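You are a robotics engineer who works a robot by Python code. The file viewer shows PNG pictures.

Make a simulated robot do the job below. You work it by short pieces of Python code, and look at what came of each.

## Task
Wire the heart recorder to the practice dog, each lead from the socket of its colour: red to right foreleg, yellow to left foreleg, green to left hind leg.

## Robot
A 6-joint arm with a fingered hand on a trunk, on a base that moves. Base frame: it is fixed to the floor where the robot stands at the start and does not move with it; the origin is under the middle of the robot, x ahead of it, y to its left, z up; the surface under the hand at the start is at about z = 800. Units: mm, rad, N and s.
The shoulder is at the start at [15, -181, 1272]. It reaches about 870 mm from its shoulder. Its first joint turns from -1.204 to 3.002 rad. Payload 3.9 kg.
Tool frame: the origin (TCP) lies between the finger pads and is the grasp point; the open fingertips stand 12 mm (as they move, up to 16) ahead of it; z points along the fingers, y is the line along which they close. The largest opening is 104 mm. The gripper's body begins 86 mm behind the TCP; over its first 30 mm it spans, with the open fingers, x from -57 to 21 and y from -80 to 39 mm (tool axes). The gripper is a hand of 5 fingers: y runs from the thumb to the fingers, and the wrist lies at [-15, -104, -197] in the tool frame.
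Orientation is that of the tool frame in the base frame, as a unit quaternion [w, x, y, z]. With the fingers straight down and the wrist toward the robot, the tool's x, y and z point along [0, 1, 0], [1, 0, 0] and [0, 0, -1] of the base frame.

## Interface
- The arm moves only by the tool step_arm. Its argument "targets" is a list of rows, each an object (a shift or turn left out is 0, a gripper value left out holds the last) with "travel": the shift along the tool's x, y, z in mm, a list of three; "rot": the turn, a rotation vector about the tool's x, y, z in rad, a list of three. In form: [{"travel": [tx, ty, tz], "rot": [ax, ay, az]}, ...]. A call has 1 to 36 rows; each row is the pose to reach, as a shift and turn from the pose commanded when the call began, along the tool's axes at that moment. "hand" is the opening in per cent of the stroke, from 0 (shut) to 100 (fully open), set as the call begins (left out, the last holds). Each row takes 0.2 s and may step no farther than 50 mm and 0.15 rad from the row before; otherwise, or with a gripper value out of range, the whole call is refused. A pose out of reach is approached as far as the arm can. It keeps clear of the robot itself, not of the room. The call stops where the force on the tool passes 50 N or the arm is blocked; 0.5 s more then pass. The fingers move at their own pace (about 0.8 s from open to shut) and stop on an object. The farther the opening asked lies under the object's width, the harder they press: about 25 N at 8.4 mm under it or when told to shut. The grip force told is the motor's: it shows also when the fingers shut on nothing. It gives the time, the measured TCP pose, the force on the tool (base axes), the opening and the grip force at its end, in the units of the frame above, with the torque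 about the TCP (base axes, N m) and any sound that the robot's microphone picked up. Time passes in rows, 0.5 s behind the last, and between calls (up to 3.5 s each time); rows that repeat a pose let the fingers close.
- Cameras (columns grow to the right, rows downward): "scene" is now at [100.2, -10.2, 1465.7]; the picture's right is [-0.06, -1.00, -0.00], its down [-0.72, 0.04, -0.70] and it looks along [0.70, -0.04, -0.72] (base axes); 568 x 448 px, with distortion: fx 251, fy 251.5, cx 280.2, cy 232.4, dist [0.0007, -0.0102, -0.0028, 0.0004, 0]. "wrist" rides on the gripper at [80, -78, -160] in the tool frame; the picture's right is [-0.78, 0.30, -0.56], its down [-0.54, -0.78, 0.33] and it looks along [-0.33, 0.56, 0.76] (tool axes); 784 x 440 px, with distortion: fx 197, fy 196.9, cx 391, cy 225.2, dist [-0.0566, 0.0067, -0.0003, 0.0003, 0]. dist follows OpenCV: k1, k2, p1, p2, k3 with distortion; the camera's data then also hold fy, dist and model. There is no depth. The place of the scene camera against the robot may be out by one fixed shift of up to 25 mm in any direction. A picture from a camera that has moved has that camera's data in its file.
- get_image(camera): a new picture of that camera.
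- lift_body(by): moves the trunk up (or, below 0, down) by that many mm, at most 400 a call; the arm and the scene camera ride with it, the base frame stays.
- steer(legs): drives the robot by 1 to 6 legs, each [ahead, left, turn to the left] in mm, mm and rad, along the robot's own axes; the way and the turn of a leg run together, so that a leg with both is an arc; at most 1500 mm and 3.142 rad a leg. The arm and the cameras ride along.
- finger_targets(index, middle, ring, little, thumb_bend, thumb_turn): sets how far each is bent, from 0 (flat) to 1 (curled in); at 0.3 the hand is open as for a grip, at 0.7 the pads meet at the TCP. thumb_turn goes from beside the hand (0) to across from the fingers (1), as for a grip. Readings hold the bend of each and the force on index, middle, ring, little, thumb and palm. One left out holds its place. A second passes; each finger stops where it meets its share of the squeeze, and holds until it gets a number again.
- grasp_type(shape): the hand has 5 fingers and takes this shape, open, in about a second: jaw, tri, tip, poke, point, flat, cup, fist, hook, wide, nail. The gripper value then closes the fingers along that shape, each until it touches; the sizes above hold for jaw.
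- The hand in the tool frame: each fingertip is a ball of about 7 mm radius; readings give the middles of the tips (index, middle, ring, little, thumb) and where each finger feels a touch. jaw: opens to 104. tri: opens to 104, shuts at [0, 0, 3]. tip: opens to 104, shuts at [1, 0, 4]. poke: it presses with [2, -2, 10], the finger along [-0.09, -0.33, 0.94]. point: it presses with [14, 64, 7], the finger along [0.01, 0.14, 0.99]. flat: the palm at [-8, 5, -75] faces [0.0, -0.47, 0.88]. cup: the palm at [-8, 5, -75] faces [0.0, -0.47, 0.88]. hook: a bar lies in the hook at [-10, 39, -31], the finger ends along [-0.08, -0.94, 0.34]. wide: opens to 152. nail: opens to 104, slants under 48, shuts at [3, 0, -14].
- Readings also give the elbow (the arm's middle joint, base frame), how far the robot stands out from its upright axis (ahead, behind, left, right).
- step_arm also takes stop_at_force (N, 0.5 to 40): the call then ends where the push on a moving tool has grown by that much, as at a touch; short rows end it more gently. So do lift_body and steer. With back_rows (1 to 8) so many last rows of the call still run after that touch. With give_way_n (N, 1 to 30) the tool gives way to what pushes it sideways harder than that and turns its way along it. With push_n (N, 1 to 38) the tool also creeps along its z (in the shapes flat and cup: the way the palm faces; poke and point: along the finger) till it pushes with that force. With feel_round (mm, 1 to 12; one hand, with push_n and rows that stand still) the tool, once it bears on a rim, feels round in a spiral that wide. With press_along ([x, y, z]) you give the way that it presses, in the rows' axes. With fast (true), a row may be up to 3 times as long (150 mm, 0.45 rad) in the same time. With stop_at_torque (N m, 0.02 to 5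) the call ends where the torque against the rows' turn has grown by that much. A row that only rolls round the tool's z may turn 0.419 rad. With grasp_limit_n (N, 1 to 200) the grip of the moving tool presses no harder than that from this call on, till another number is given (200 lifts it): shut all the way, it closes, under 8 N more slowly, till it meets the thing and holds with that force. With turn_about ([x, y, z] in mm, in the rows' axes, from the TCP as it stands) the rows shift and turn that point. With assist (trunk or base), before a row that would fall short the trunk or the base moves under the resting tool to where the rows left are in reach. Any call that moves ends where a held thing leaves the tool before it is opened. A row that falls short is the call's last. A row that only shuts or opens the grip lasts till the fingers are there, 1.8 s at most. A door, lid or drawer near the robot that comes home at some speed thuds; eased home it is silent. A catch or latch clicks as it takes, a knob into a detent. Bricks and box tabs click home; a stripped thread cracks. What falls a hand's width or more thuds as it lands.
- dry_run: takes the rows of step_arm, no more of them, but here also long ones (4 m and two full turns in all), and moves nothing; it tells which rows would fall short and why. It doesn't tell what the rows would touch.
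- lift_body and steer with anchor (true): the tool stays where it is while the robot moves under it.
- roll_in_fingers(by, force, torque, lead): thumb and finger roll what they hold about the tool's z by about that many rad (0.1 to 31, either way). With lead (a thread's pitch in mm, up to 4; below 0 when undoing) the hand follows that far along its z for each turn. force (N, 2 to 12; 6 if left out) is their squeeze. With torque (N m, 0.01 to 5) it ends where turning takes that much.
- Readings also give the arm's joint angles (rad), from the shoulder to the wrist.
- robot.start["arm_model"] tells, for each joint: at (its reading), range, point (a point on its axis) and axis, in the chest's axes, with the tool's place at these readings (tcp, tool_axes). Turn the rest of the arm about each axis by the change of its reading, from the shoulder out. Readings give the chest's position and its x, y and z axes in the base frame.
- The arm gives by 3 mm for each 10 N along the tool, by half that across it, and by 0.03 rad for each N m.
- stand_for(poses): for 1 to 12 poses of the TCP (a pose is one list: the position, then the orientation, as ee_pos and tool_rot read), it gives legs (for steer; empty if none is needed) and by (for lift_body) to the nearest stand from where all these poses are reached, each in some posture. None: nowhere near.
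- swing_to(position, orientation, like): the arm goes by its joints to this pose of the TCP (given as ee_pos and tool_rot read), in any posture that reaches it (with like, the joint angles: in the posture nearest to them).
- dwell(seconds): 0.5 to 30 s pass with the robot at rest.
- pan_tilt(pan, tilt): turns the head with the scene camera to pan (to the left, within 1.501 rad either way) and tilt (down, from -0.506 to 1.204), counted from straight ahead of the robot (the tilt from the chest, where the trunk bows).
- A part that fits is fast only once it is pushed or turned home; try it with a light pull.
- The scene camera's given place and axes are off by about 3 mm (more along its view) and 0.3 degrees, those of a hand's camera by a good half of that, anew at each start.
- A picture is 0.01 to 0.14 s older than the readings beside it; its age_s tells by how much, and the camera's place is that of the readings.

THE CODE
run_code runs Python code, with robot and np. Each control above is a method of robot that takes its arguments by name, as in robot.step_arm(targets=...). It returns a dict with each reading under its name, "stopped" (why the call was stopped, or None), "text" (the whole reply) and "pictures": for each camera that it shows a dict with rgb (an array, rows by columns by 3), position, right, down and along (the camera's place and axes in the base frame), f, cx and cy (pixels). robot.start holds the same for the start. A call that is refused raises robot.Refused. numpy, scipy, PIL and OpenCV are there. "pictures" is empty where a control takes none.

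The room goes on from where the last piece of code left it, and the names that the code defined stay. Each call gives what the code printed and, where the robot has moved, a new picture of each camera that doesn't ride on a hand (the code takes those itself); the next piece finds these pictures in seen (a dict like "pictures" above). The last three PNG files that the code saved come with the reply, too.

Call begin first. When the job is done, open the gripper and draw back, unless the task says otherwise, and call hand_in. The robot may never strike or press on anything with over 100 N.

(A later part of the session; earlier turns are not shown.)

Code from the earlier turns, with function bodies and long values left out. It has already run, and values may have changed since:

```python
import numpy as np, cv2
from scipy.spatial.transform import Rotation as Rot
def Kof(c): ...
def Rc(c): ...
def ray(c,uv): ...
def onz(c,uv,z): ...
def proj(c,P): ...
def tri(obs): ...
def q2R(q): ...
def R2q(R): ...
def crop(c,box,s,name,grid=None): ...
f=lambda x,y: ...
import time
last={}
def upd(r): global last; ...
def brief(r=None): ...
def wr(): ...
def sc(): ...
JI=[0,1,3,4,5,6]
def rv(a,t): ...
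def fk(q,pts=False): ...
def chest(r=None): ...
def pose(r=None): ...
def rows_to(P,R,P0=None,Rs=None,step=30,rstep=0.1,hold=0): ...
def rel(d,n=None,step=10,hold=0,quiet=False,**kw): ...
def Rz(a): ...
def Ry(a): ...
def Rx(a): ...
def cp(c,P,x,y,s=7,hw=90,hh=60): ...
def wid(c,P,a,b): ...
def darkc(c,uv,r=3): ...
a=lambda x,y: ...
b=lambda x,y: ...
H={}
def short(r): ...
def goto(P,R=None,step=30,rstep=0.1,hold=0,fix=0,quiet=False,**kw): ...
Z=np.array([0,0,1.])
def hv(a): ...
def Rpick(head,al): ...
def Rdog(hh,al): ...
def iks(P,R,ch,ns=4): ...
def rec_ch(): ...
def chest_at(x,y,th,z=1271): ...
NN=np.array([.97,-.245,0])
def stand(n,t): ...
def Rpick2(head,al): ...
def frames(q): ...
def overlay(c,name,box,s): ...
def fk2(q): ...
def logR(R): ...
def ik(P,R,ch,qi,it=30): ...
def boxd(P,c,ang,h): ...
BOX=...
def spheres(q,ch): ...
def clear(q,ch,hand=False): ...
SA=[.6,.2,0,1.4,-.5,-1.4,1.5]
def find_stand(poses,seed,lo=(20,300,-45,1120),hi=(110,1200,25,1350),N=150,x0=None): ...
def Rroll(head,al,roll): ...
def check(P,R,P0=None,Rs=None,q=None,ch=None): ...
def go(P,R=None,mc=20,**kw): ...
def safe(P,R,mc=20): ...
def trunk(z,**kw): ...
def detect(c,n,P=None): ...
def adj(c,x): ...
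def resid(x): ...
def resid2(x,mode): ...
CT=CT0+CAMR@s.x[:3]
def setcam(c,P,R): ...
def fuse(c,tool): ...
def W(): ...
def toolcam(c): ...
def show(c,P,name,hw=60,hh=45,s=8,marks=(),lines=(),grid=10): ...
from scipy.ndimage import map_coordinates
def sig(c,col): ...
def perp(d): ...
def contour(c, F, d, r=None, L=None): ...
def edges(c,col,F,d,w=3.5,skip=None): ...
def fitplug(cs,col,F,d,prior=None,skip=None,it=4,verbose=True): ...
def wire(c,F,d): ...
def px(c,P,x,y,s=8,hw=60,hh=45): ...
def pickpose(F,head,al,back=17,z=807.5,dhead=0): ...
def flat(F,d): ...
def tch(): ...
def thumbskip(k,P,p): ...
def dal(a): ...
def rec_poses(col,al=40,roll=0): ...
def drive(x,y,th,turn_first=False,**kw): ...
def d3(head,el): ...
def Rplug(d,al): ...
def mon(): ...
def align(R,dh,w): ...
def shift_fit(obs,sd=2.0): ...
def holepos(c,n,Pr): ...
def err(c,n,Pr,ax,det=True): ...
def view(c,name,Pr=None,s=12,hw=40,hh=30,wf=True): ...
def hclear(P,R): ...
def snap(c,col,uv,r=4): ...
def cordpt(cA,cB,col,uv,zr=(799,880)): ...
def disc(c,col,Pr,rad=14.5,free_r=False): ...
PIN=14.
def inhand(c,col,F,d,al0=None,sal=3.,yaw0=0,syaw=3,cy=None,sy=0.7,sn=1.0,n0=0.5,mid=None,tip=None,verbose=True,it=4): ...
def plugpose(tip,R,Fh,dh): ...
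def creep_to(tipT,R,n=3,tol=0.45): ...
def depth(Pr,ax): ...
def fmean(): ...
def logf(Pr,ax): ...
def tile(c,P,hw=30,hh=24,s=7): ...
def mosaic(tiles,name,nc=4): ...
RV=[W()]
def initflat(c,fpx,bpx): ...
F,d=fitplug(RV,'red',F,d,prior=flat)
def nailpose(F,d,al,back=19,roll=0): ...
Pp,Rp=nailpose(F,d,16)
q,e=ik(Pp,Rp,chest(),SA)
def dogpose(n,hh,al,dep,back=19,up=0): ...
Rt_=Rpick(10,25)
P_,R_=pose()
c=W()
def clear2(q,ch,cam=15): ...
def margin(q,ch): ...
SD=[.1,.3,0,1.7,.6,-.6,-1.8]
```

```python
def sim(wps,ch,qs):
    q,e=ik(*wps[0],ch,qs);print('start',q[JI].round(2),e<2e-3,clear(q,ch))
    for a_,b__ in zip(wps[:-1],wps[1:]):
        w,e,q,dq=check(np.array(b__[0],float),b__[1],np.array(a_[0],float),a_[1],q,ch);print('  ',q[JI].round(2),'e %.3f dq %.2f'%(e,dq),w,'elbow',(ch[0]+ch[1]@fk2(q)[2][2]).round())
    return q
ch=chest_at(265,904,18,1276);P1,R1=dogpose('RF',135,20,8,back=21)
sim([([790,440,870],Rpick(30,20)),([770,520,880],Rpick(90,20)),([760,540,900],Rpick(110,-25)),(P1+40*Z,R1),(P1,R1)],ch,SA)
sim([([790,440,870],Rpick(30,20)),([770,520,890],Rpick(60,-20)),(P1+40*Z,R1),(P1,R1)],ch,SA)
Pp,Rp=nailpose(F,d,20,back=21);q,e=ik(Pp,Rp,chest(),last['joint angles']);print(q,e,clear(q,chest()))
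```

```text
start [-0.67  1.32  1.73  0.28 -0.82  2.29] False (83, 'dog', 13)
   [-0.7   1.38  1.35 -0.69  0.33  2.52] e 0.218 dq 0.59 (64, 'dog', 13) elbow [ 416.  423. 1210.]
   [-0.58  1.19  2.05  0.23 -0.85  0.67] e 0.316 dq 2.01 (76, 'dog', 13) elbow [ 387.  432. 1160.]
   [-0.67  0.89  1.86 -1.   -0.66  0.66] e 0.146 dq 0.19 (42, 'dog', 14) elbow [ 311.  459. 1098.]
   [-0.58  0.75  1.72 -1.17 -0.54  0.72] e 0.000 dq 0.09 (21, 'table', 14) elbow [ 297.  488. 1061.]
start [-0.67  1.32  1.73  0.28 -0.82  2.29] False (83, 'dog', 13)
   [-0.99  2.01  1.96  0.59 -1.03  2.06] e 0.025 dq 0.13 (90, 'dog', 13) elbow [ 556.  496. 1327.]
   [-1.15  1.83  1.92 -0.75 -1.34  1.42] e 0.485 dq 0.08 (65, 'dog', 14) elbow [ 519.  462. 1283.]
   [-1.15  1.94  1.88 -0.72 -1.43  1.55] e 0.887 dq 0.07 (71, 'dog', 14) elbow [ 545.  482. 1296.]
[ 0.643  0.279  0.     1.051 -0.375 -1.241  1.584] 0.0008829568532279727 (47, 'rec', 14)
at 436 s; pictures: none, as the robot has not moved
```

```python
def interp(a_,b__,n):
    w=logR(a_[1].T@b__[1]);return [(np.array(a_[0])+(np.array(b__[0])-a_[0])*i/n,a_[1]@Rot.from_rotvec(w*i/n).as_matrix()) for i in range(n+1)]
def dogpath(n,hh,psi,al=20):
    P1,R1=dogpose(n,hh,al,8,back=21);W0=(H[n]+[25,-25,45],Rpick(psi,al))
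    return interp(W0,(P1+30*Z,R1),8)+[(P1,R1)]
SP=[.4,.4,0,1.5,0,-1.2,1.0];t0=time.time();best={}
for hh,psi in((90,60),(110,70),(130,80),(150,100)):
    print('h',hh,'psi',psi)
    best[hh]=find_stand(dogpath('RF',hh,psi),SP,N=150,lo=(10,700,-45,1150),hi=(90,1150,25,1340))
print(time.time()-t0)
```

```text
h 90 psi 60
margin 0.95 n,t,th,z [  38. 1149.   -8. 1245.] xy [ 318. 1105.]
      [ 0.32  0.83  1.43  0.92 -1.04  0.38] (107, 'dog', 13)
      [ 0.3   0.78  1.51  0.71 -1.09  0.35] (114, 'dog', 13)
      [ 0.29  0.72  1.58  0.49 -1.13  0.28] (118, 'dog', 13)
      [ 0.28  0.64  1.62  0.28 -1.16  0.18] (118, 'dog', 13)
      [ 0.26  0.56  1.64  0.06 -1.15  0.07] (114, 'dog', 13)
      [ 0.23  0.48  1.64 -0.14 -1.1  -0.03] (107, 'dog', 13)
      [ 0.2   0.41  1.62 -0.35 -1.02 -0.12] (96, 'dog', 13)
      [ 0.16  0.36  1.59 -0.56 -0.91 -0.16] (74, 'dog', 14)
      [ 0.12  0.34  1.53 -0.79 -0.8  -0.14] (50, 'dog', 14)
      [ 0.12  0.33  1.44 -0.88 -0.74 -0.03] (21, 'table', 14)
h 110 psi 70
margin 0.80 n,t,th,z [  44. 1068.   -6. 1201.] xy [ 304. 1026.]
      [ 0.21  0.95  1.72  1.01 -1.09  0.49] (107, 'dog', 13)
      [ 0.2   0.9   1.8   0.82 -1.14  0.43] (113, 'dog', 13)
      [ 0.19  0.83  1.87  0.61 -1.19  0.32] (116, 'dog', 13)
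      [ 0.17  0.74  1.92  0.41 -1.22  0.18] (116, 'dog', 13)
      [ 0.15  0.64  1.96  0.22 -1.21  0.02] (112, 'dog', 13)
      [ 0.12  0.55  1.97  0.03 -1.16 -0.14] (104, 'dog', 14)
      [ 0.08  0.47  1.97 -0.14 -1.06 -0.29] (75, 'dog', 14)
      [ 0.03  0.41  1.96 -0.3  -0.92 -0.41] (47, 'dog', 14)
      [-0.03  0.38  1.92 -0.47 -0.77 -0.48] (22, 'dog', 14)
      [-0.05  0.35  1.83 -0.56 -0.67 -0.4 ] (7, 'dog', 14)
h 130 psi 80
margin 0.95 n,t,th,z [  47. 1105.  -18. 1201.] xy [ 316. 1060.]
      [ 0.7   0.53  1.34  0.91 -1.43 -0.08] (107, 'dog', 13)
      [ 0.63  0.51  1.48  0.81 -1.39 -0.19] (112, 'dog', 13)
      [ 0.55  0.49  1.6   0.71 -1.33 -0.3 ] (115, 'dog', 13)
      [ 0.48  0.47  1.7   0.61 -1.26 -0.44] (114, 'dog', 13)
      [ 0.4   0.44  1.78  0.52 -1.17 -0.58] (110, 'dog', 13)
      [ 0.33  0.42  1.84  0.45 -1.07 -0.74] (97, 'dog', 14)
      [ 0.25  0.4   1.89  0.4  -0.94 -0.92] (72, 'dog', 14)
      [ 0.18  0.39  1.91  0.38 -0.79 -1.11] (50, 'dog', 14)
      [ 0.11  0.4   1.91  0.4  -0.64 -1.33] (34, 'dog', 14)
      [ 0.1   0.37  1.85  0.42 -0.57 -1.39] (21, 'table', 14)
h 150 psi 100
margin 0.95 n,t,th,z [  24. 1108.  -16. 1195.] xy [ 295. 1068.]
      [ 0.99  0.53  0.88  0.99 -1.56 -0.57] (107, 'dog', 13)
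      [ 0.83  0.55  1.16  1.01 -1.5  -0.62] (112, 'dog', 13)
      [ 0.7   0.58  1.36  1.01 -1.41 -0.7 ] (115, 'dog', 13)
      [ 0.59  0.6   1.51  1.01 -1.3  -0.81] (114, 'dog', 13)
      [ 0.48  0.63  1.63  1.   -1.17 -0.94] (110, 'dog', 13)
      [ 0.37  0.66  1.72  1.   -1.02 -1.09] (100, 'dog', 14)
      [ 0.28  0.69  1.78  1.02 -0.87 -1.28] (76, 'dog', 14)
      [ 0.19  0.71  1.82  1.09 -0.71 -1.51] (53, 'dog', 14)
      [ 0.13  0.74  1.82  1.23 -0.58 -1.82] (33, 'dog', 14)
      [ 0.13  0.7   1.76  1.28 -0.57 -1.93] (21, 'table', 14)
16.190817832946777
at 436 s; pictures: none, as the robot has not moved
```

```python
def pick_nail(col,F,d,al=20,back=21,lim=9,op=24):
    global cpick
    Pp,Rp=nailpose(F,d,al,back)
    go(Pp+[0,0,40],Rp,quiet=True)
    if last['shape']!='nail': upd(robot.grasp_type(shape='nail'))
    upd(robot.step_arm(targets=[{}]*5,hand=op))
    go(Pp+[0,0,12],Rp,step=6,hold=3,fix=1,stop_at_force=3,quiet=True)
    c=W();tc=toolcam(c);th=proj(tc,c['tips'][4])[0];ix=proj(tc,c['tips'][0])[0]
    F,d=fitplug([c],col,F,d,prior=flat,skip=lambda k,P,p:np.linalg.norm(p-th)<12 or np.linalg.norm(p-ix)<10)
    t1=show(c,F-14*d,'v0.png',hw=40,hh=30,s=10,lines=wire(c,F,d)[:4])
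    Pp,Rp=nailpose(F,d,al,back)
    go(Pp+[0,0,5],Rp,step=4,hold=2,stop_at_force=3,quiet=True)
    Pt,Rt=W()['tool'];e=Pp-Pt;e[2]=0
    if np.linalg.norm(e)>0.8: rel(e,hold=2,quiet=True)
    rel([0,0,-9],step=1,stop_at_force=2,quiet=True,) 
    dn=(pose()[1].T@[0,0,-1.]).tolist()
    upd(robot.step_arm(targets=[{}]*4,push_n=3,press_along=dn))
    c=W();t2=show(c,F-14*d,'v0.png',hw=40,hh=30,s=10,lines=wire(c,F,d)[:4])
    upd(robot.step_arm(targets=[{}]*10,hand=0,grasp_limit_n=5,push_n=3,press_along=dn));mon()
    upd(robot.step_arm(targets=[{}]*4,hand=0,grasp_limit_n=lim));mon()
    cpick=W();Pt,Rt=cpick['tool'];print('plug axis in tool: z offset below tip centres %.1f'%((Pt+Rt@((cpick['tips'][0]+cpick['tips'][4])/2))[2]-806))
    t3=show(cpick,F-14*d,'v0.png',hw=40,hh=30,s=10)
    rel([0,0,8],step=4,hold=2,quiet=True);mon()
    c=W();t4=show(toolcam(c),Rt.T@(F-14*d-Pt),'v0.png',hw=40,hh=30,s=10)
    mosaic([t1,t2,t3,t4],'v0.png',2)
    return c
c=pick_nail('red',F,d)
for i in range(3): upd(robot.dwell(seconds=6));mon()
```

```text
fit F [884.533 284.037 806.   ] d [0.999 0.05  0.   ] head 2.9 elev 0.0 n [5] rms 0.15 bias -0.00
t 444.1 stop: stopped in row 8: the force on the tool changed by as much as was asked; the commanded pose now lies on the row's line, as far along as the tool got pos [867.1, 281.4, 792.9] x [0.937 0.043 0.347] z [ 0.346  0.02  -0.938] F [-0.1, 0.1, 2.2] T [0.07, 0.0, -0.03] open 25.1 gf 0.1 ff [0.1, 0.0, 0.0, 0.1, 2.2, 0.0] q [0.646, 0.288, 0.0, 1.054, -0.365, -1.243, 1.581]
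    ['touch: [-, -, -, -, [-2.9, -23.6, -7.2]]', "joints allow a turn about the tool's z of: [0.698, -2.269]", "stopped in row 8: the force on the tool changed by as much as was asked; the commanded pose now lies on the row's line, as far along as the tool got"]
t 447.6 open 7.2 gf 5.0 ff 6.8 6.6 I [4.3, 9.6, -14.5] [2.8, 5.9, -12.9] T [1.8, -13.3, -14.5] [3.5, -8.6, -12.5] 
t 448.6 open 6.2 gf 9.2 ff 9.3 9.0 I [4.3, 9.6, -14.5] [3.2, 5.7, -12.5] T [1.8, -13.3, -14.5] [3.8, -7.5, -11.9] 
plug axis in tool: z offset below tip centres 2.2
t 449.5 open 6.1 gf 3.8 ff 4.3 4.2 I [4.3, 9.6, -14.5] [2.6, 4.2, -13.5] T [2.7, -14.1, -14.9] [2.9, -8.5, -12.7] 
t 455.5 open 6.3 gf 4.2 ff 4.1 3.9 I [2.9, 8.5, -12.7] [2.5, 5.6, -12.7] T [2.6, -13.4, -14.7] [3.1, -8.8, -12.5] 
t 461.5 open 6.5 gf 3.7 ff 4.6 4.2 I [4.0, 9.6, -12.6] [3.1, 5.4, -13.3] T [2.5, -12.3, -15.0] [4.7, -8.3, -12.5] 
t 467.5 open 7.0 gf 4.0 ff 4.8 4.9 I [4.0, 9.3, -14.3] [3.5, 4.2, -12.9] T [2.5, -12.3, -15.0] [3.2, -7.5, -13.2]
at 468 s; pictures: scene, v0.png
```

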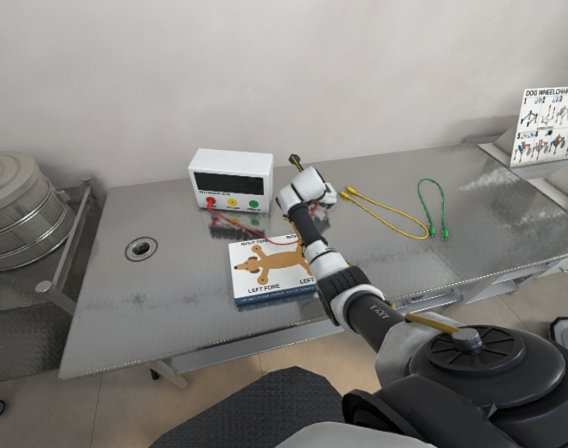

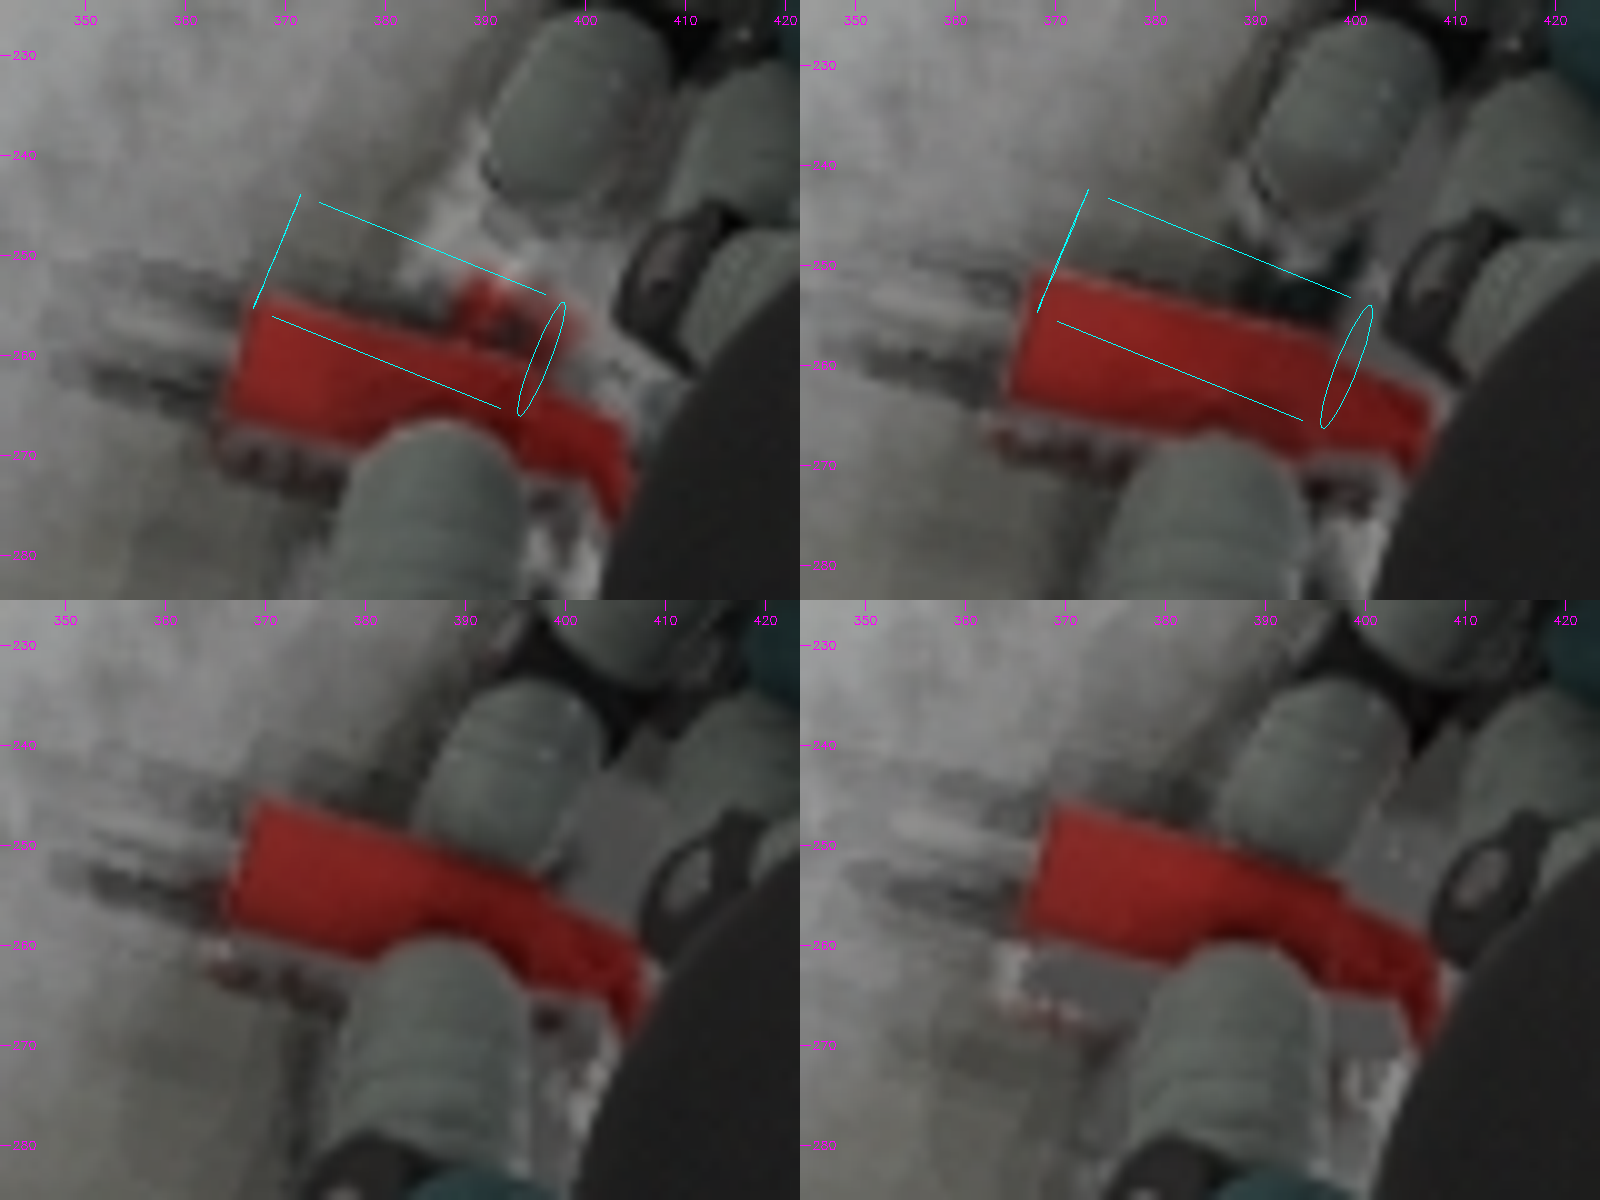

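```python
def lum_edges(c,F,d): pass
Pt,Rt=cpick['tool'];tc=toolcam(cpick)
F1,d1=initflat(cpick,px(cpick,F-14*d,243,262,s=10,hw=40,hh=30),px(cpick,F-14*d,537,340,s=10,hw=40,hh=30))
th=proj(tc,cpick['tips'][4])[0]
F1,d1=fitplug([cpick],'red',F1,d1,prior=flat,skip=lambda k,P,p:np.linalg.norm(p-th)<12)
Fh0,dh0=Rt.T@(F1-Pt),Rt.T@d1;print(Fh0,dh0,np.degrees(np.arctan2(dh0[2],dh0[0])),np.degrees(np.arcsin(dh0[1])))
def track(c,col,F,d,tip=None,sl=0.8,sa=1.5):
    # keep the coordinates that the camera cannot see (along its line of sight) near the old ones
    tc=toolcam(c);t=c['tips'];v=F-8*d-CT;v/=np.linalg.norm(v);w=v-(v@d)*d;w/=np.linalg.norm(w);F0,d0=F.copy(),d.copy();Q0=F0-20*d0
    th=proj(tc,t[4])[0];th2=proj(tc,t[4]+[-2,-6,-10])[0];ix=proj(tc,t[0])[0];tipsh=t[4][2]>-5
    def pr(F,d):
        r=[((F-20*d)-Q0)@w/sl,np.degrees((d-d0)@w)/sa,(F-F0)@d0/1.5]
        if tip is not None: r+=list((proj(tc,F+(PIN-2)*d)[0]-tip)/0.1)
        return r
    sk=lambda k,P,p:np.linalg.norm(p-th)<12 or (tipsh and (np.linalg.norm(p-th2)<13.5 or np.linalg.norm(p-ix)<8.5))
    F,d=fitplug([tc],col,F,d,prior=pr,skip=sk,verbose=False)
    print('track F',F,'alpha %.1f yaw %.1f'%(np.degrees(np.arctan2(d[2],d[0])),np.degrees(np.arcsin(d[1]))),'tip moved',(F+PIN*d-F0-PIN*d0).round(1),'pts',len(edges(tc,col,F,d,skip=sk)))
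    return F,d
c=W();Fh,dh=track(c,'red',Fh0,dh0)
t1=show(tc,Fh0-6*dh0,'a.png',hw=32,hh=22,s=12,lines=wire(tc,Fh0,dh0));tc2=toolcam(c);t2=show(tc2,Fh0-6*dh0,'a.png',hw=32,hh=22,s=12,lines=wire(tc2,Fh,dh));mosaic([t1,t2],'a.png',2)
```

```text
len 27.4
fit F [884.029 297.762 806.   ] d [0.983 0.183 0.   ] head 10.6 elev 0.0 n [1] rms 0.00 bias 0.00
[ 21.475 -16.067  -5.369] [ 0.93  -0.136  0.342] 20.22200134539582 -7.800251674127058
track F [ 21.471 -16.083  -5.364] alpha 20.1 yaw -7.6 tip moved [ 0.  0. -0.] pts 1
at 468 s; pictures: a.png
```

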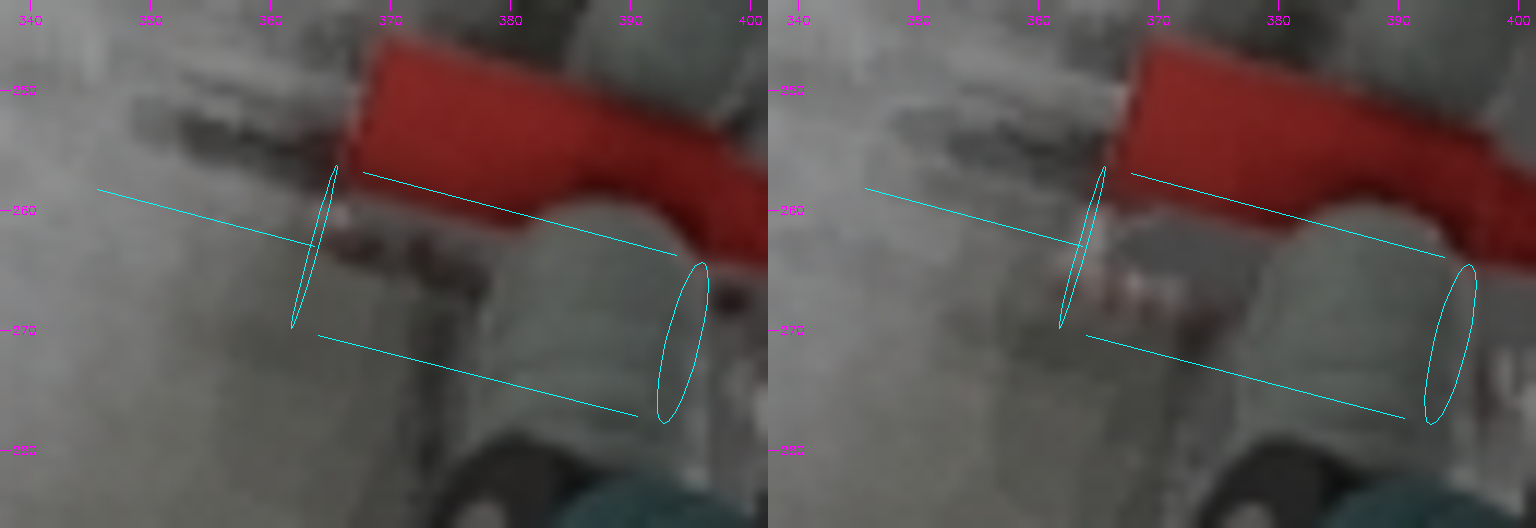

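```python
def coarse(c,col,F,d,rng_=16,dang=24):
    S=np.clip(sig(c,col),0,None);head=np.degrees(np.arctan2(d[1],d[0]));best=(-1e9,)
    S=np.clip(S/np.percentile(S[S>20],60),0,1)
    ins=np.array([(-s_,t) for s_ in(1.5,5,10,15,20,26) for t in(-4,0,4)]);out=np.array([(-s_,t) for s_ in(2,7,12,18,24,31,35) for t in(-8.5,8.5)]+[(4,t) for t in(-4.5,0,4.5)]*2)
    g=np.array([(a,b) for a in np.arange(-rng_,rng_+1,1.5) for b in np.arange(-rng_,rng_+1,1.5)])
    for h in np.arange(head-dang,head+dang+1,3):
        e1,e2=hv(h),hv(h+90);L=np.vstack([ins,out]);L3=np.outer(L[:,0],e1)+np.outer(L[:,1],e2)
        Ps=(np.array([F[0],F[1],806])+np.c_[g,np.zeros(len(g))])[:,None]+L3[None]
        q=proj(c,Ps.reshape(-1,3));v=map_coordinates(S,[q[:,1],q[:,0]],order=1).reshape(len(g),-1)
        sc_=v[:,:len(ins)].mean(1)-v[:,len(ins):].mean(1)*1.2;i=sc_.argmax()
        if sc_[i]>best[0]: best=(sc_[i],np.array([F[0]+g[i,0],F[1]+g[i,1],806.]),e1)
    return best[1],best[2]
def findflat(c,col,F,d,**kw):
    tc=toolcam(c);th=proj(tc,c['tips'][4])[0];ix=proj(tc,c['tips'][0])[0]
    F,d=coarse(c,col,F,d,**kw)
    return fitplug([c],col,F,d,prior=flat,skip=lambda k,P,p:np.linalg.norm(p-th)<12 or np.linalg.norm(p-ix)<6)
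F1,d1=findflat(cpick,'red',F1,d1)
Fh0,dh0=Rt.T@(F1-Pt),Rt.T@d1;print(Fh0,dh0,np.degrees(np.arctan2(dh0[2],dh0[0])),np.degrees(np.arcsin(dh0[1])))
Fh,dh=track(c,'red',Fh0,dh0)
t1=show(tc,Fh0-6*dh0,'a.png',hw=32,hh=22,s=12,lines=wire(tc,Fh0,dh0));tc2=toolcam(c);t2=show(tc2,Fh0-6*dh0,'a.png',hw=32,hh=22,s=12,lines=wire(tc2,Fh,dh));mosaic([t1,t2],'a.png',2)
```

```text
fit F [885.668 286.423 805.975] d [0.983 0.183 0.   ] head 10.6 elev 0.0 n [16] rms 0.17 bias -0.37
[22.495 -4.662 -4.985] [ 0.93  -0.136  0.342] 20.22200134539582 -7.800251674127058
track F [22.319 -4.75  -4.937] alpha 19.7 yaw -6.4 tip moved [-0.1  0.3 -0.1] pts 17
at 468 s; pictures: a.png
```

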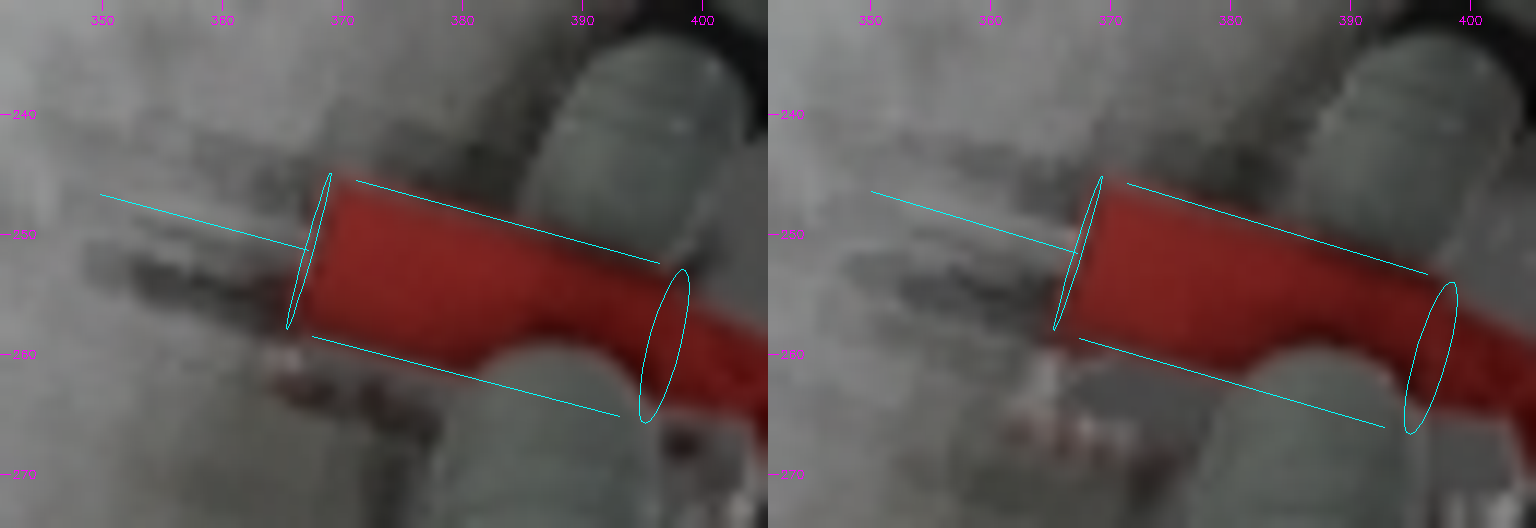

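```python
def put_down(op=24):
    rel([0,0,-14],step=1.5,stop_at_force=1.5,quiet=True) if False else None
    r=upd(robot.step_arm(targets=[{'travel':(pose()[1].T@[0,0,-1.2*i]).tolist()} for i in range(1,16)],stop_at_force=1.5))
    print('down',r['ee_pos'],(r['stopped'] or 'no touch')[:30])
    upd(robot.step_arm(targets=[{}]*6,hand=op))
def pick_nail(col,F,d,al=20,back=21,lim=9,op=24,dyaw=0,first=True):
    global cpick,Fh0,dh0,Fh,dh
    def tgt(F,d):
        head=np.degrees(np.arctan2(d[1],d[0]));R=Rpick(head+dyaw,al);C=F-back*hv(head);C[2]=807.8
        return C-R@np.array([2.8,-1.5,-14.6]),R
    Pp,Rp=tgt(F,d)
    if first:
        go(Pp+[0,0,40],Rp,quiet=True)
        if last['shape']!='nail': upd(robot.grasp_type(shape='nail'))
        upd(robot.step_arm(targets=[{}]*5,hand=op))
        go(Pp+[0,0,12],Rp,step=6,hold=3,stop_at_force=3,quiet=True)
    for k in range(3):
        c=W();F,d=findflat(c,col,F,d)
        if k==0: t1=show(c,F-14*d,'v0.png',hw=40,hh=30,s=10,lines=wire(c,F,d)[:4])
        Pp,Rp=tgt(F,d);Pt,Rt=c['tool'];e=Pp+[0,0,4]-Pt
        if np.linalg.norm(e[:2])<1.5 and e[2]>-2.5 and np.linalg.norm(logR(Rt.T@Rp))<0.04: break
        go(Pp+[0,0,4],Rp,step=4,rstep=0.05,hold=3,stop_at_force=3,quiet=True)
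    upd(robot.step_arm(targets=[{'travel':(pose()[1].T@[0,0,-1.*i]).tolist()} for i in range(1,11)],stop_at_force=2))
    dn=(pose()[1].T@[0,0,-1.]).tolist()
    upd(robot.step_arm(targets=[{}]*4,push_n=3,press_along=dn))
    c=W();t2=show(c,F-14*d,'v0.png',hw=40,hh=30,s=10,lines=wire(c,F,d)[:4])
    upd(robot.step_arm(targets=[{}]*10,hand=0,grasp_limit_n=5,push_n=3,press_along=dn));mon()
    upd(robot.step_arm(targets=[{}]*4,hand=0,grasp_limit_n=lim));mon()
    cpick=W();Pt,Rt=cpick['tool'];print('tip centres above plug axis %.1f'%((Pt+Rt@((cpick['tips'][0]+cpick['tips'][4])/2))[2]-806))
    F,d=findflat(cpick,col,F,d);Fh0,dh0=Rt.T@(F-Pt),Rt.T@d
    print('in hand',Fh0,'alpha %.1f yaw %.1f'%(np.degrees(np.arctan2(dh0[2],dh0[0])),np.degrees(np.arcsin(dh0[1]))))
    t3=show(cpick,F-14*d,'v0.png',hw=40,hh=30,s=10,lines=wire(cpick,F,d))
    rel([0,0,8],step=4,hold=2,quiet=True);mon()
    c=W();Fh,dh=track(c,col,Fh0,dh0);tc=toolcam(c);t4=show(tc,Fh0-14*dh0,'v0.png',hw=40,hh=30,s=10,lines=wire(tc,Fh,dh))
    mosaic([t1,t2,t3,t4],'v0.png',2)
    return c
put_down()
rel([0,0,4],hold=3,quiet=True)
c=pick_nail('red',F1,d1,first=False,dyaw=3)
for i in range(2): upd(robot.dwell(seconds=4));mon()
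```

```text
down [867.0, 283.1, 793.9] stopped in row 8: the force on
fit F [885.728 287.309 805.979] d [0.983 0.183 0.   ] head 10.6 elev 0.0 n [19] rms 0.16 bias -0.28
fit F [886.288 286.798 805.978] d [0.991 0.132 0.   ] head 7.6 elev 0.0 n [19] rms 0.17 bias -0.24
fit F [886.75  286.508 805.978] d [ 0.987  0.159 -0.   ] head 9.1 elev -0.0 n [19] rms 0.08 bias -0.27
t 481.1 open 8.7 gf 4.8 ff 5.3 6.3 I [4.3, 8.9, -14.0] [3.4, 6.3, -12.1] T [3.1, -13.2, -16.2] [1.7, -9.4, -12.8] 
t 482.1 open 7.1 gf 9.4 ff 8.9 9.3 I [5.2, 8.4, -13.7] [2.9, 4.7, -12.6] T [3.1, -13.2, -16.2] [2.3, -7.9, -14.5] 
tip centres above plug axis 2.3
fit F [886.004 287.053 805.974] d [0.965 0.261 0.   ] head 15.1 elev 0.0 n [14] rms 0.27 bias -0.40
in hand [21.955 -2.814 -5.972] alpha 20.2 yaw -4.3
t 483.0 open 5.6 gf 4.6 ff 4.1 4.1 I [3.5, 9.3, -13.0] [4.4, 3.8, -12.3] T [3.6, -13.5, -14.9] [2.7, -7.3, -13.8] 
track F [22.319 -3.36  -5.508] alpha 19.4 yaw -2.5 tip moved [ 0.5 -0.1  0.3] pts 16
t 487.0 open 6.8 gf 4.6 ff 4.4 4.5 I [3.7, 9.5, -13.8] [3.6, 4.7, -13.2] T [3.6, -13.5, -14.9] [3.7, -7.9, -13.7] 
t 491.0 open 6.8 gf 3.8 ff 4.4 4.4 I [3.7, 9.5, -13.8] [3.2, 4.3, -12.8] T [3.6, -13.5, -14.9] [3.2, -7.9, -14.8]
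at 491 s; pictures: scene, v0.png
```

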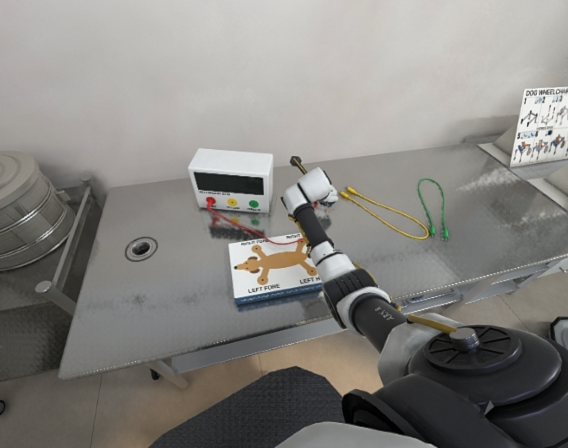

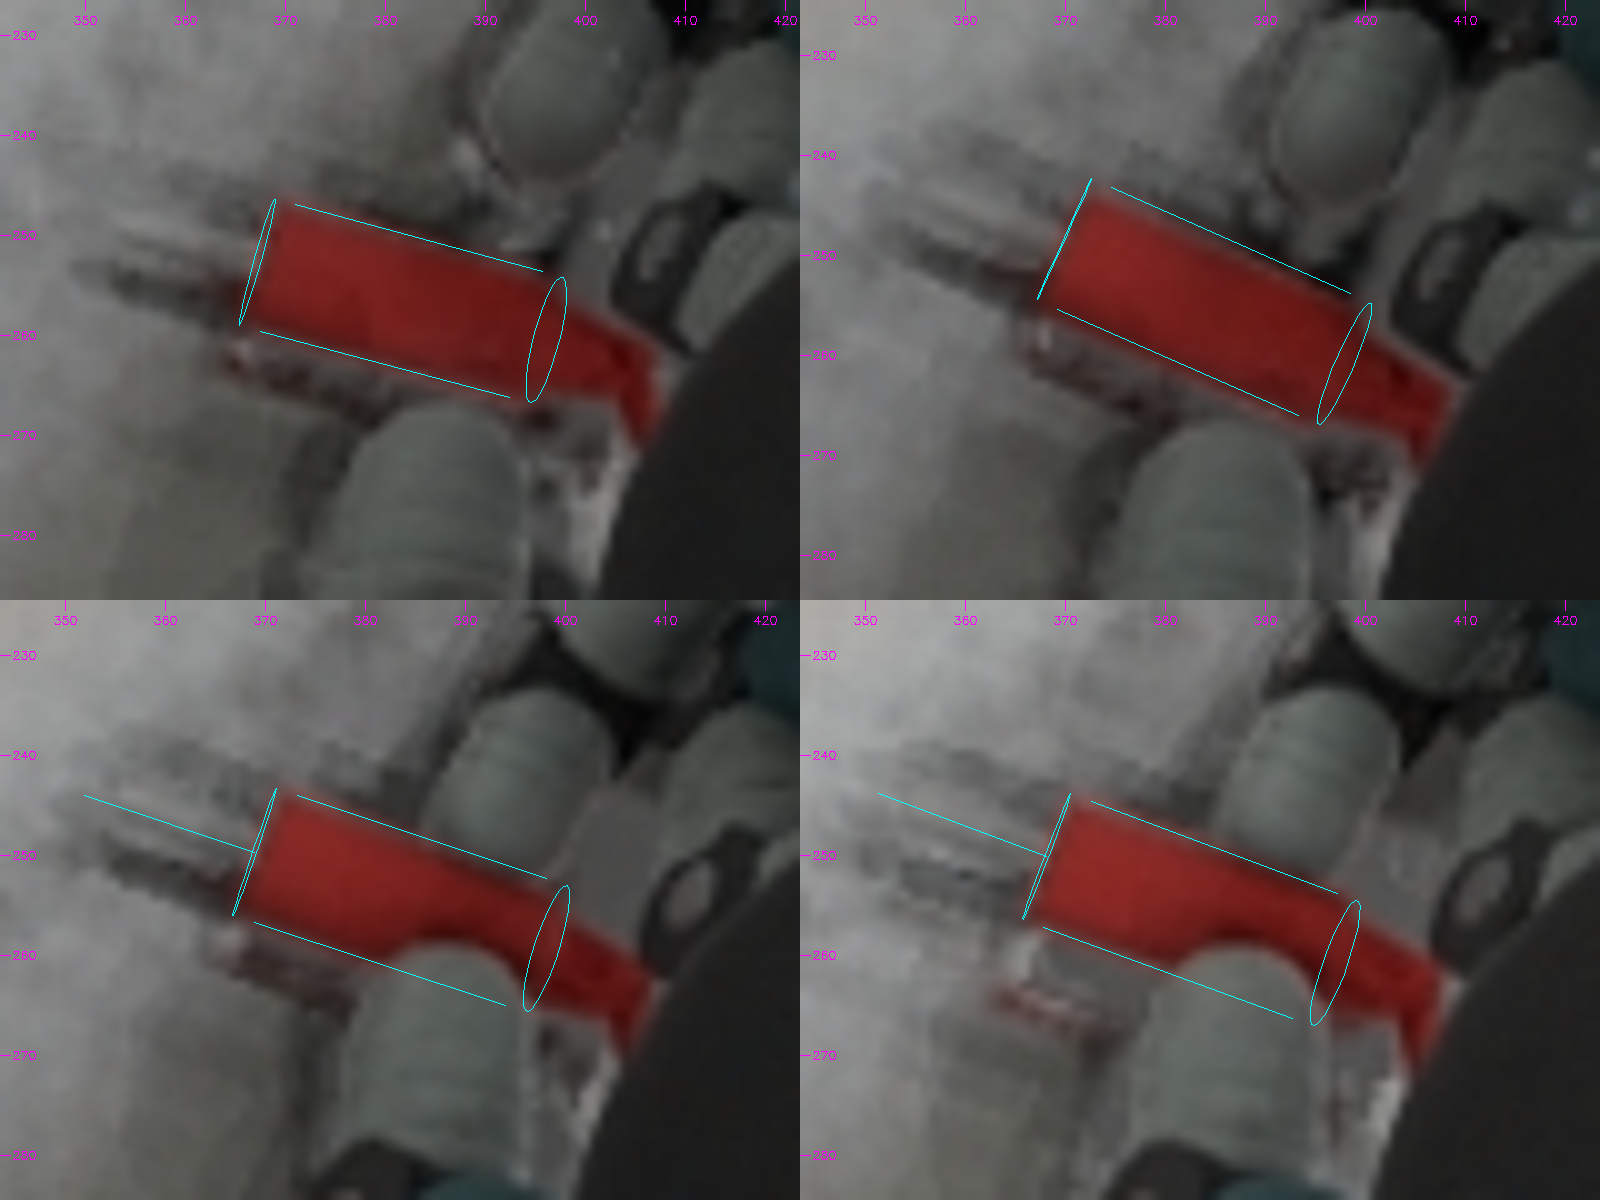

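```python
def held():
    if last['opening']<2.5: raise RuntimeError('plug lost')
def drive_staged(x,y,th,n=3,**kw):
    X,Y,T=last['robot x, y, heading'];T=np.degrees(T);legs=[]
    for i in range(n):
        a=T+(th-T)*i/n;d_=Rz(-a)@np.array([x-X,y-Y,0])/n
        legs+=[[float(d_[0]),float(d_[1]),0.]]
        if abs(th-T)>1: legs+=[[0.,0.,float(np.radians(th-T)/n)]]
    r=upd(robot.steer(legs=legs,**kw));print('base',r['robot x, y, heading'],'n',round(np.dot(r['robot x, y, heading'][:2],NN[:2])),r['ee_pos'],r['stopped'],short(r),r.get('heard'))
    if r['stopped'] or short(r): raise RuntimeError('drive stopped')
go([810,330,835],Rpick(25,20),step=10,rstep=0.06,quiet=True);mon();held()
go([765,395,860],Rpick(55,20),step=10,rstep=0.06,quiet=True);mon();held()
c=W();Fh,dh=track(c,'red',Fh,dh)
drive_staged(*stand(58,1090),-17);mon();held()
c=W();Fh,dh=track(c,'red',Fh,dh);crop(c,(100,60,600,440),3,'w.png',20)
```

```text
t 493.3 open 6.8 gf 3.7 ff 4.3 4.4 I [3.7, 9.5, -13.8] [2.6, 3.8, -12.6] T [3.6, -13.5, -14.9] [2.9, -7.5, -13.4] 
t 495.5 open 6.9 gf 4.1 ff 4.2 4.3 I [3.7, 9.5, -13.8] [2.7, 4.4, -13.1] T [3.6, -13.5, -14.9] [3.0, -7.6, -14.0] 
track F [22.06  -2.927 -5.719] alpha 18.7 yaw -1.0 tip moved [-0.2  0.8 -0.4] pts 16
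base [323.9, 1043.0, -0.298] n 59 [696.4, 547.9, 858.3] None False None
t 499.9 open 6.1 gf 4.5 ff 4.0 4.0 I [3.3, 9.1, -12.8] [3.0, 4.9, -12.7] T [3.6, -13.5, -14.9] [3.0, -7.0, -13.5] 
track F [21.872 -4.067 -5.228] alpha 20.2 yaw -4.2 tip moved [-0.3 -1.9  0.8] pts 9
at 500 s; pictures: scene, w.png
```

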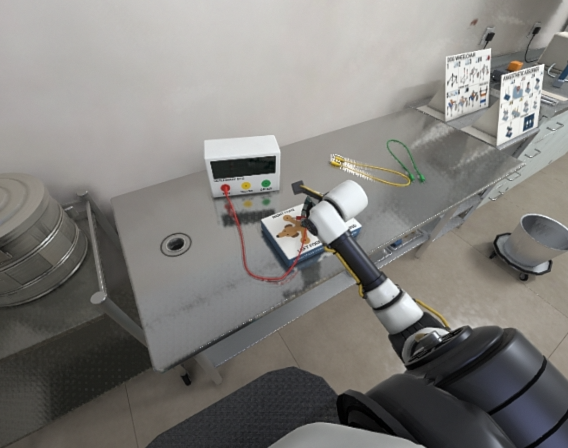

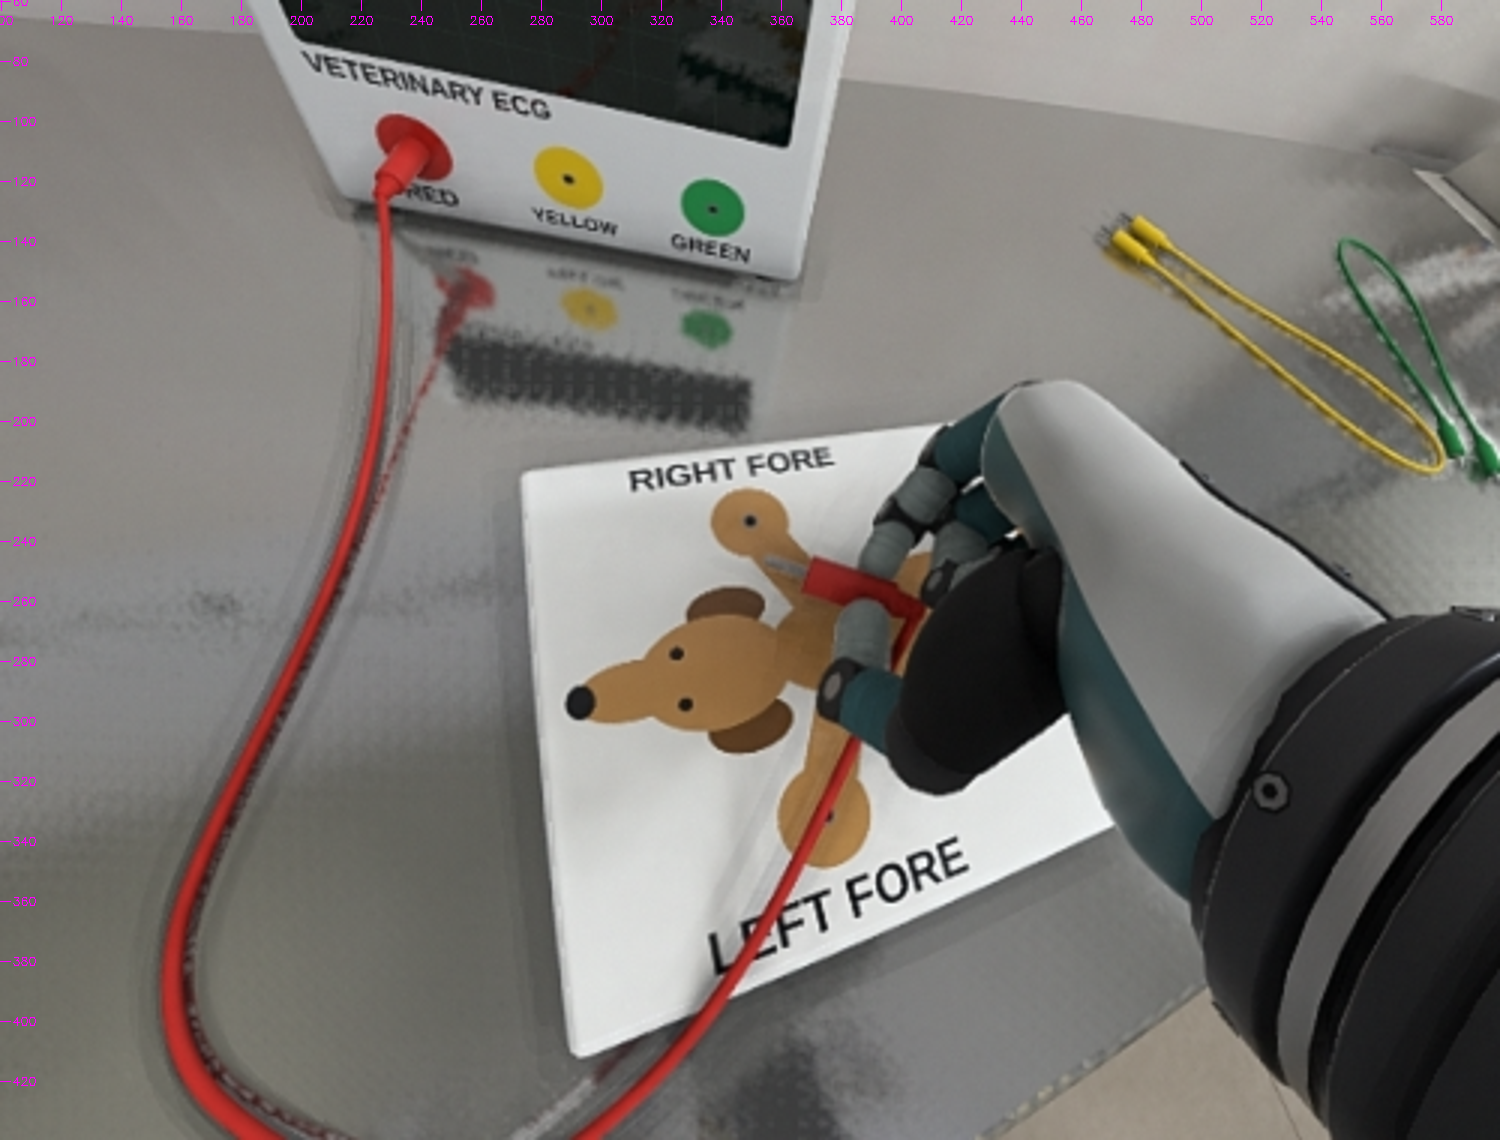

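```python
DV=[c]
go(H['RF']+[-10,25,32],Rpick(80,20),step=10,rstep=0.06,hold=3,quiet=True);mon();held();DV.append(W())
Rd=align(Rdog(132,20),dh,-Z);Pd=plugpose(H['RF']+14*Z,Rd,Fh,dh)
path=interp(pose(),(Pd+[0,0,14],Rd),4)
for P_,R_ in path[1:3]:
    go(P_+[0,0,10],R_,step=10,rstep=0.06,hold=3,quiet=True,mc=10);mon();held();DV.append(W())
tl=[]
for cc in DV: tl.append(show(toolcam(cc),Fh+2*dh,'a.png',hw=26,hh=18,s=14,grid=5))
mosaic(tl,'a.png',2)
mosaic([cc['rgb'] for cc in DV],'b.png',2)
```

```text
t 503.2 open 6.1 gf 4.1 ff 4.1 4.1 I [3.3, 9.1, -12.8] [3.1, 5.1, -14.0] T [3.6, -13.5, -14.9] [3.3, -7.5, -13.9] 
t 505.5 open 6.1 gf 4.2 ff 4.1 4.0 I [3.3, 9.1, -12.8] [3.0, 5.6, -13.3] T [3.6, -13.5, -14.9] [2.9, -6.6, -13.6] 
t 507.8 open 6.1 gf 3.7 ff 3.9 3.9 I [3.3, 9.1, -12.8] [2.5, 4.2, -13.4] T [3.6, -13.5, -14.9] [3.3, -7.1, -13.9]
at 508 s; pictures: scene, a.png, b.png
```

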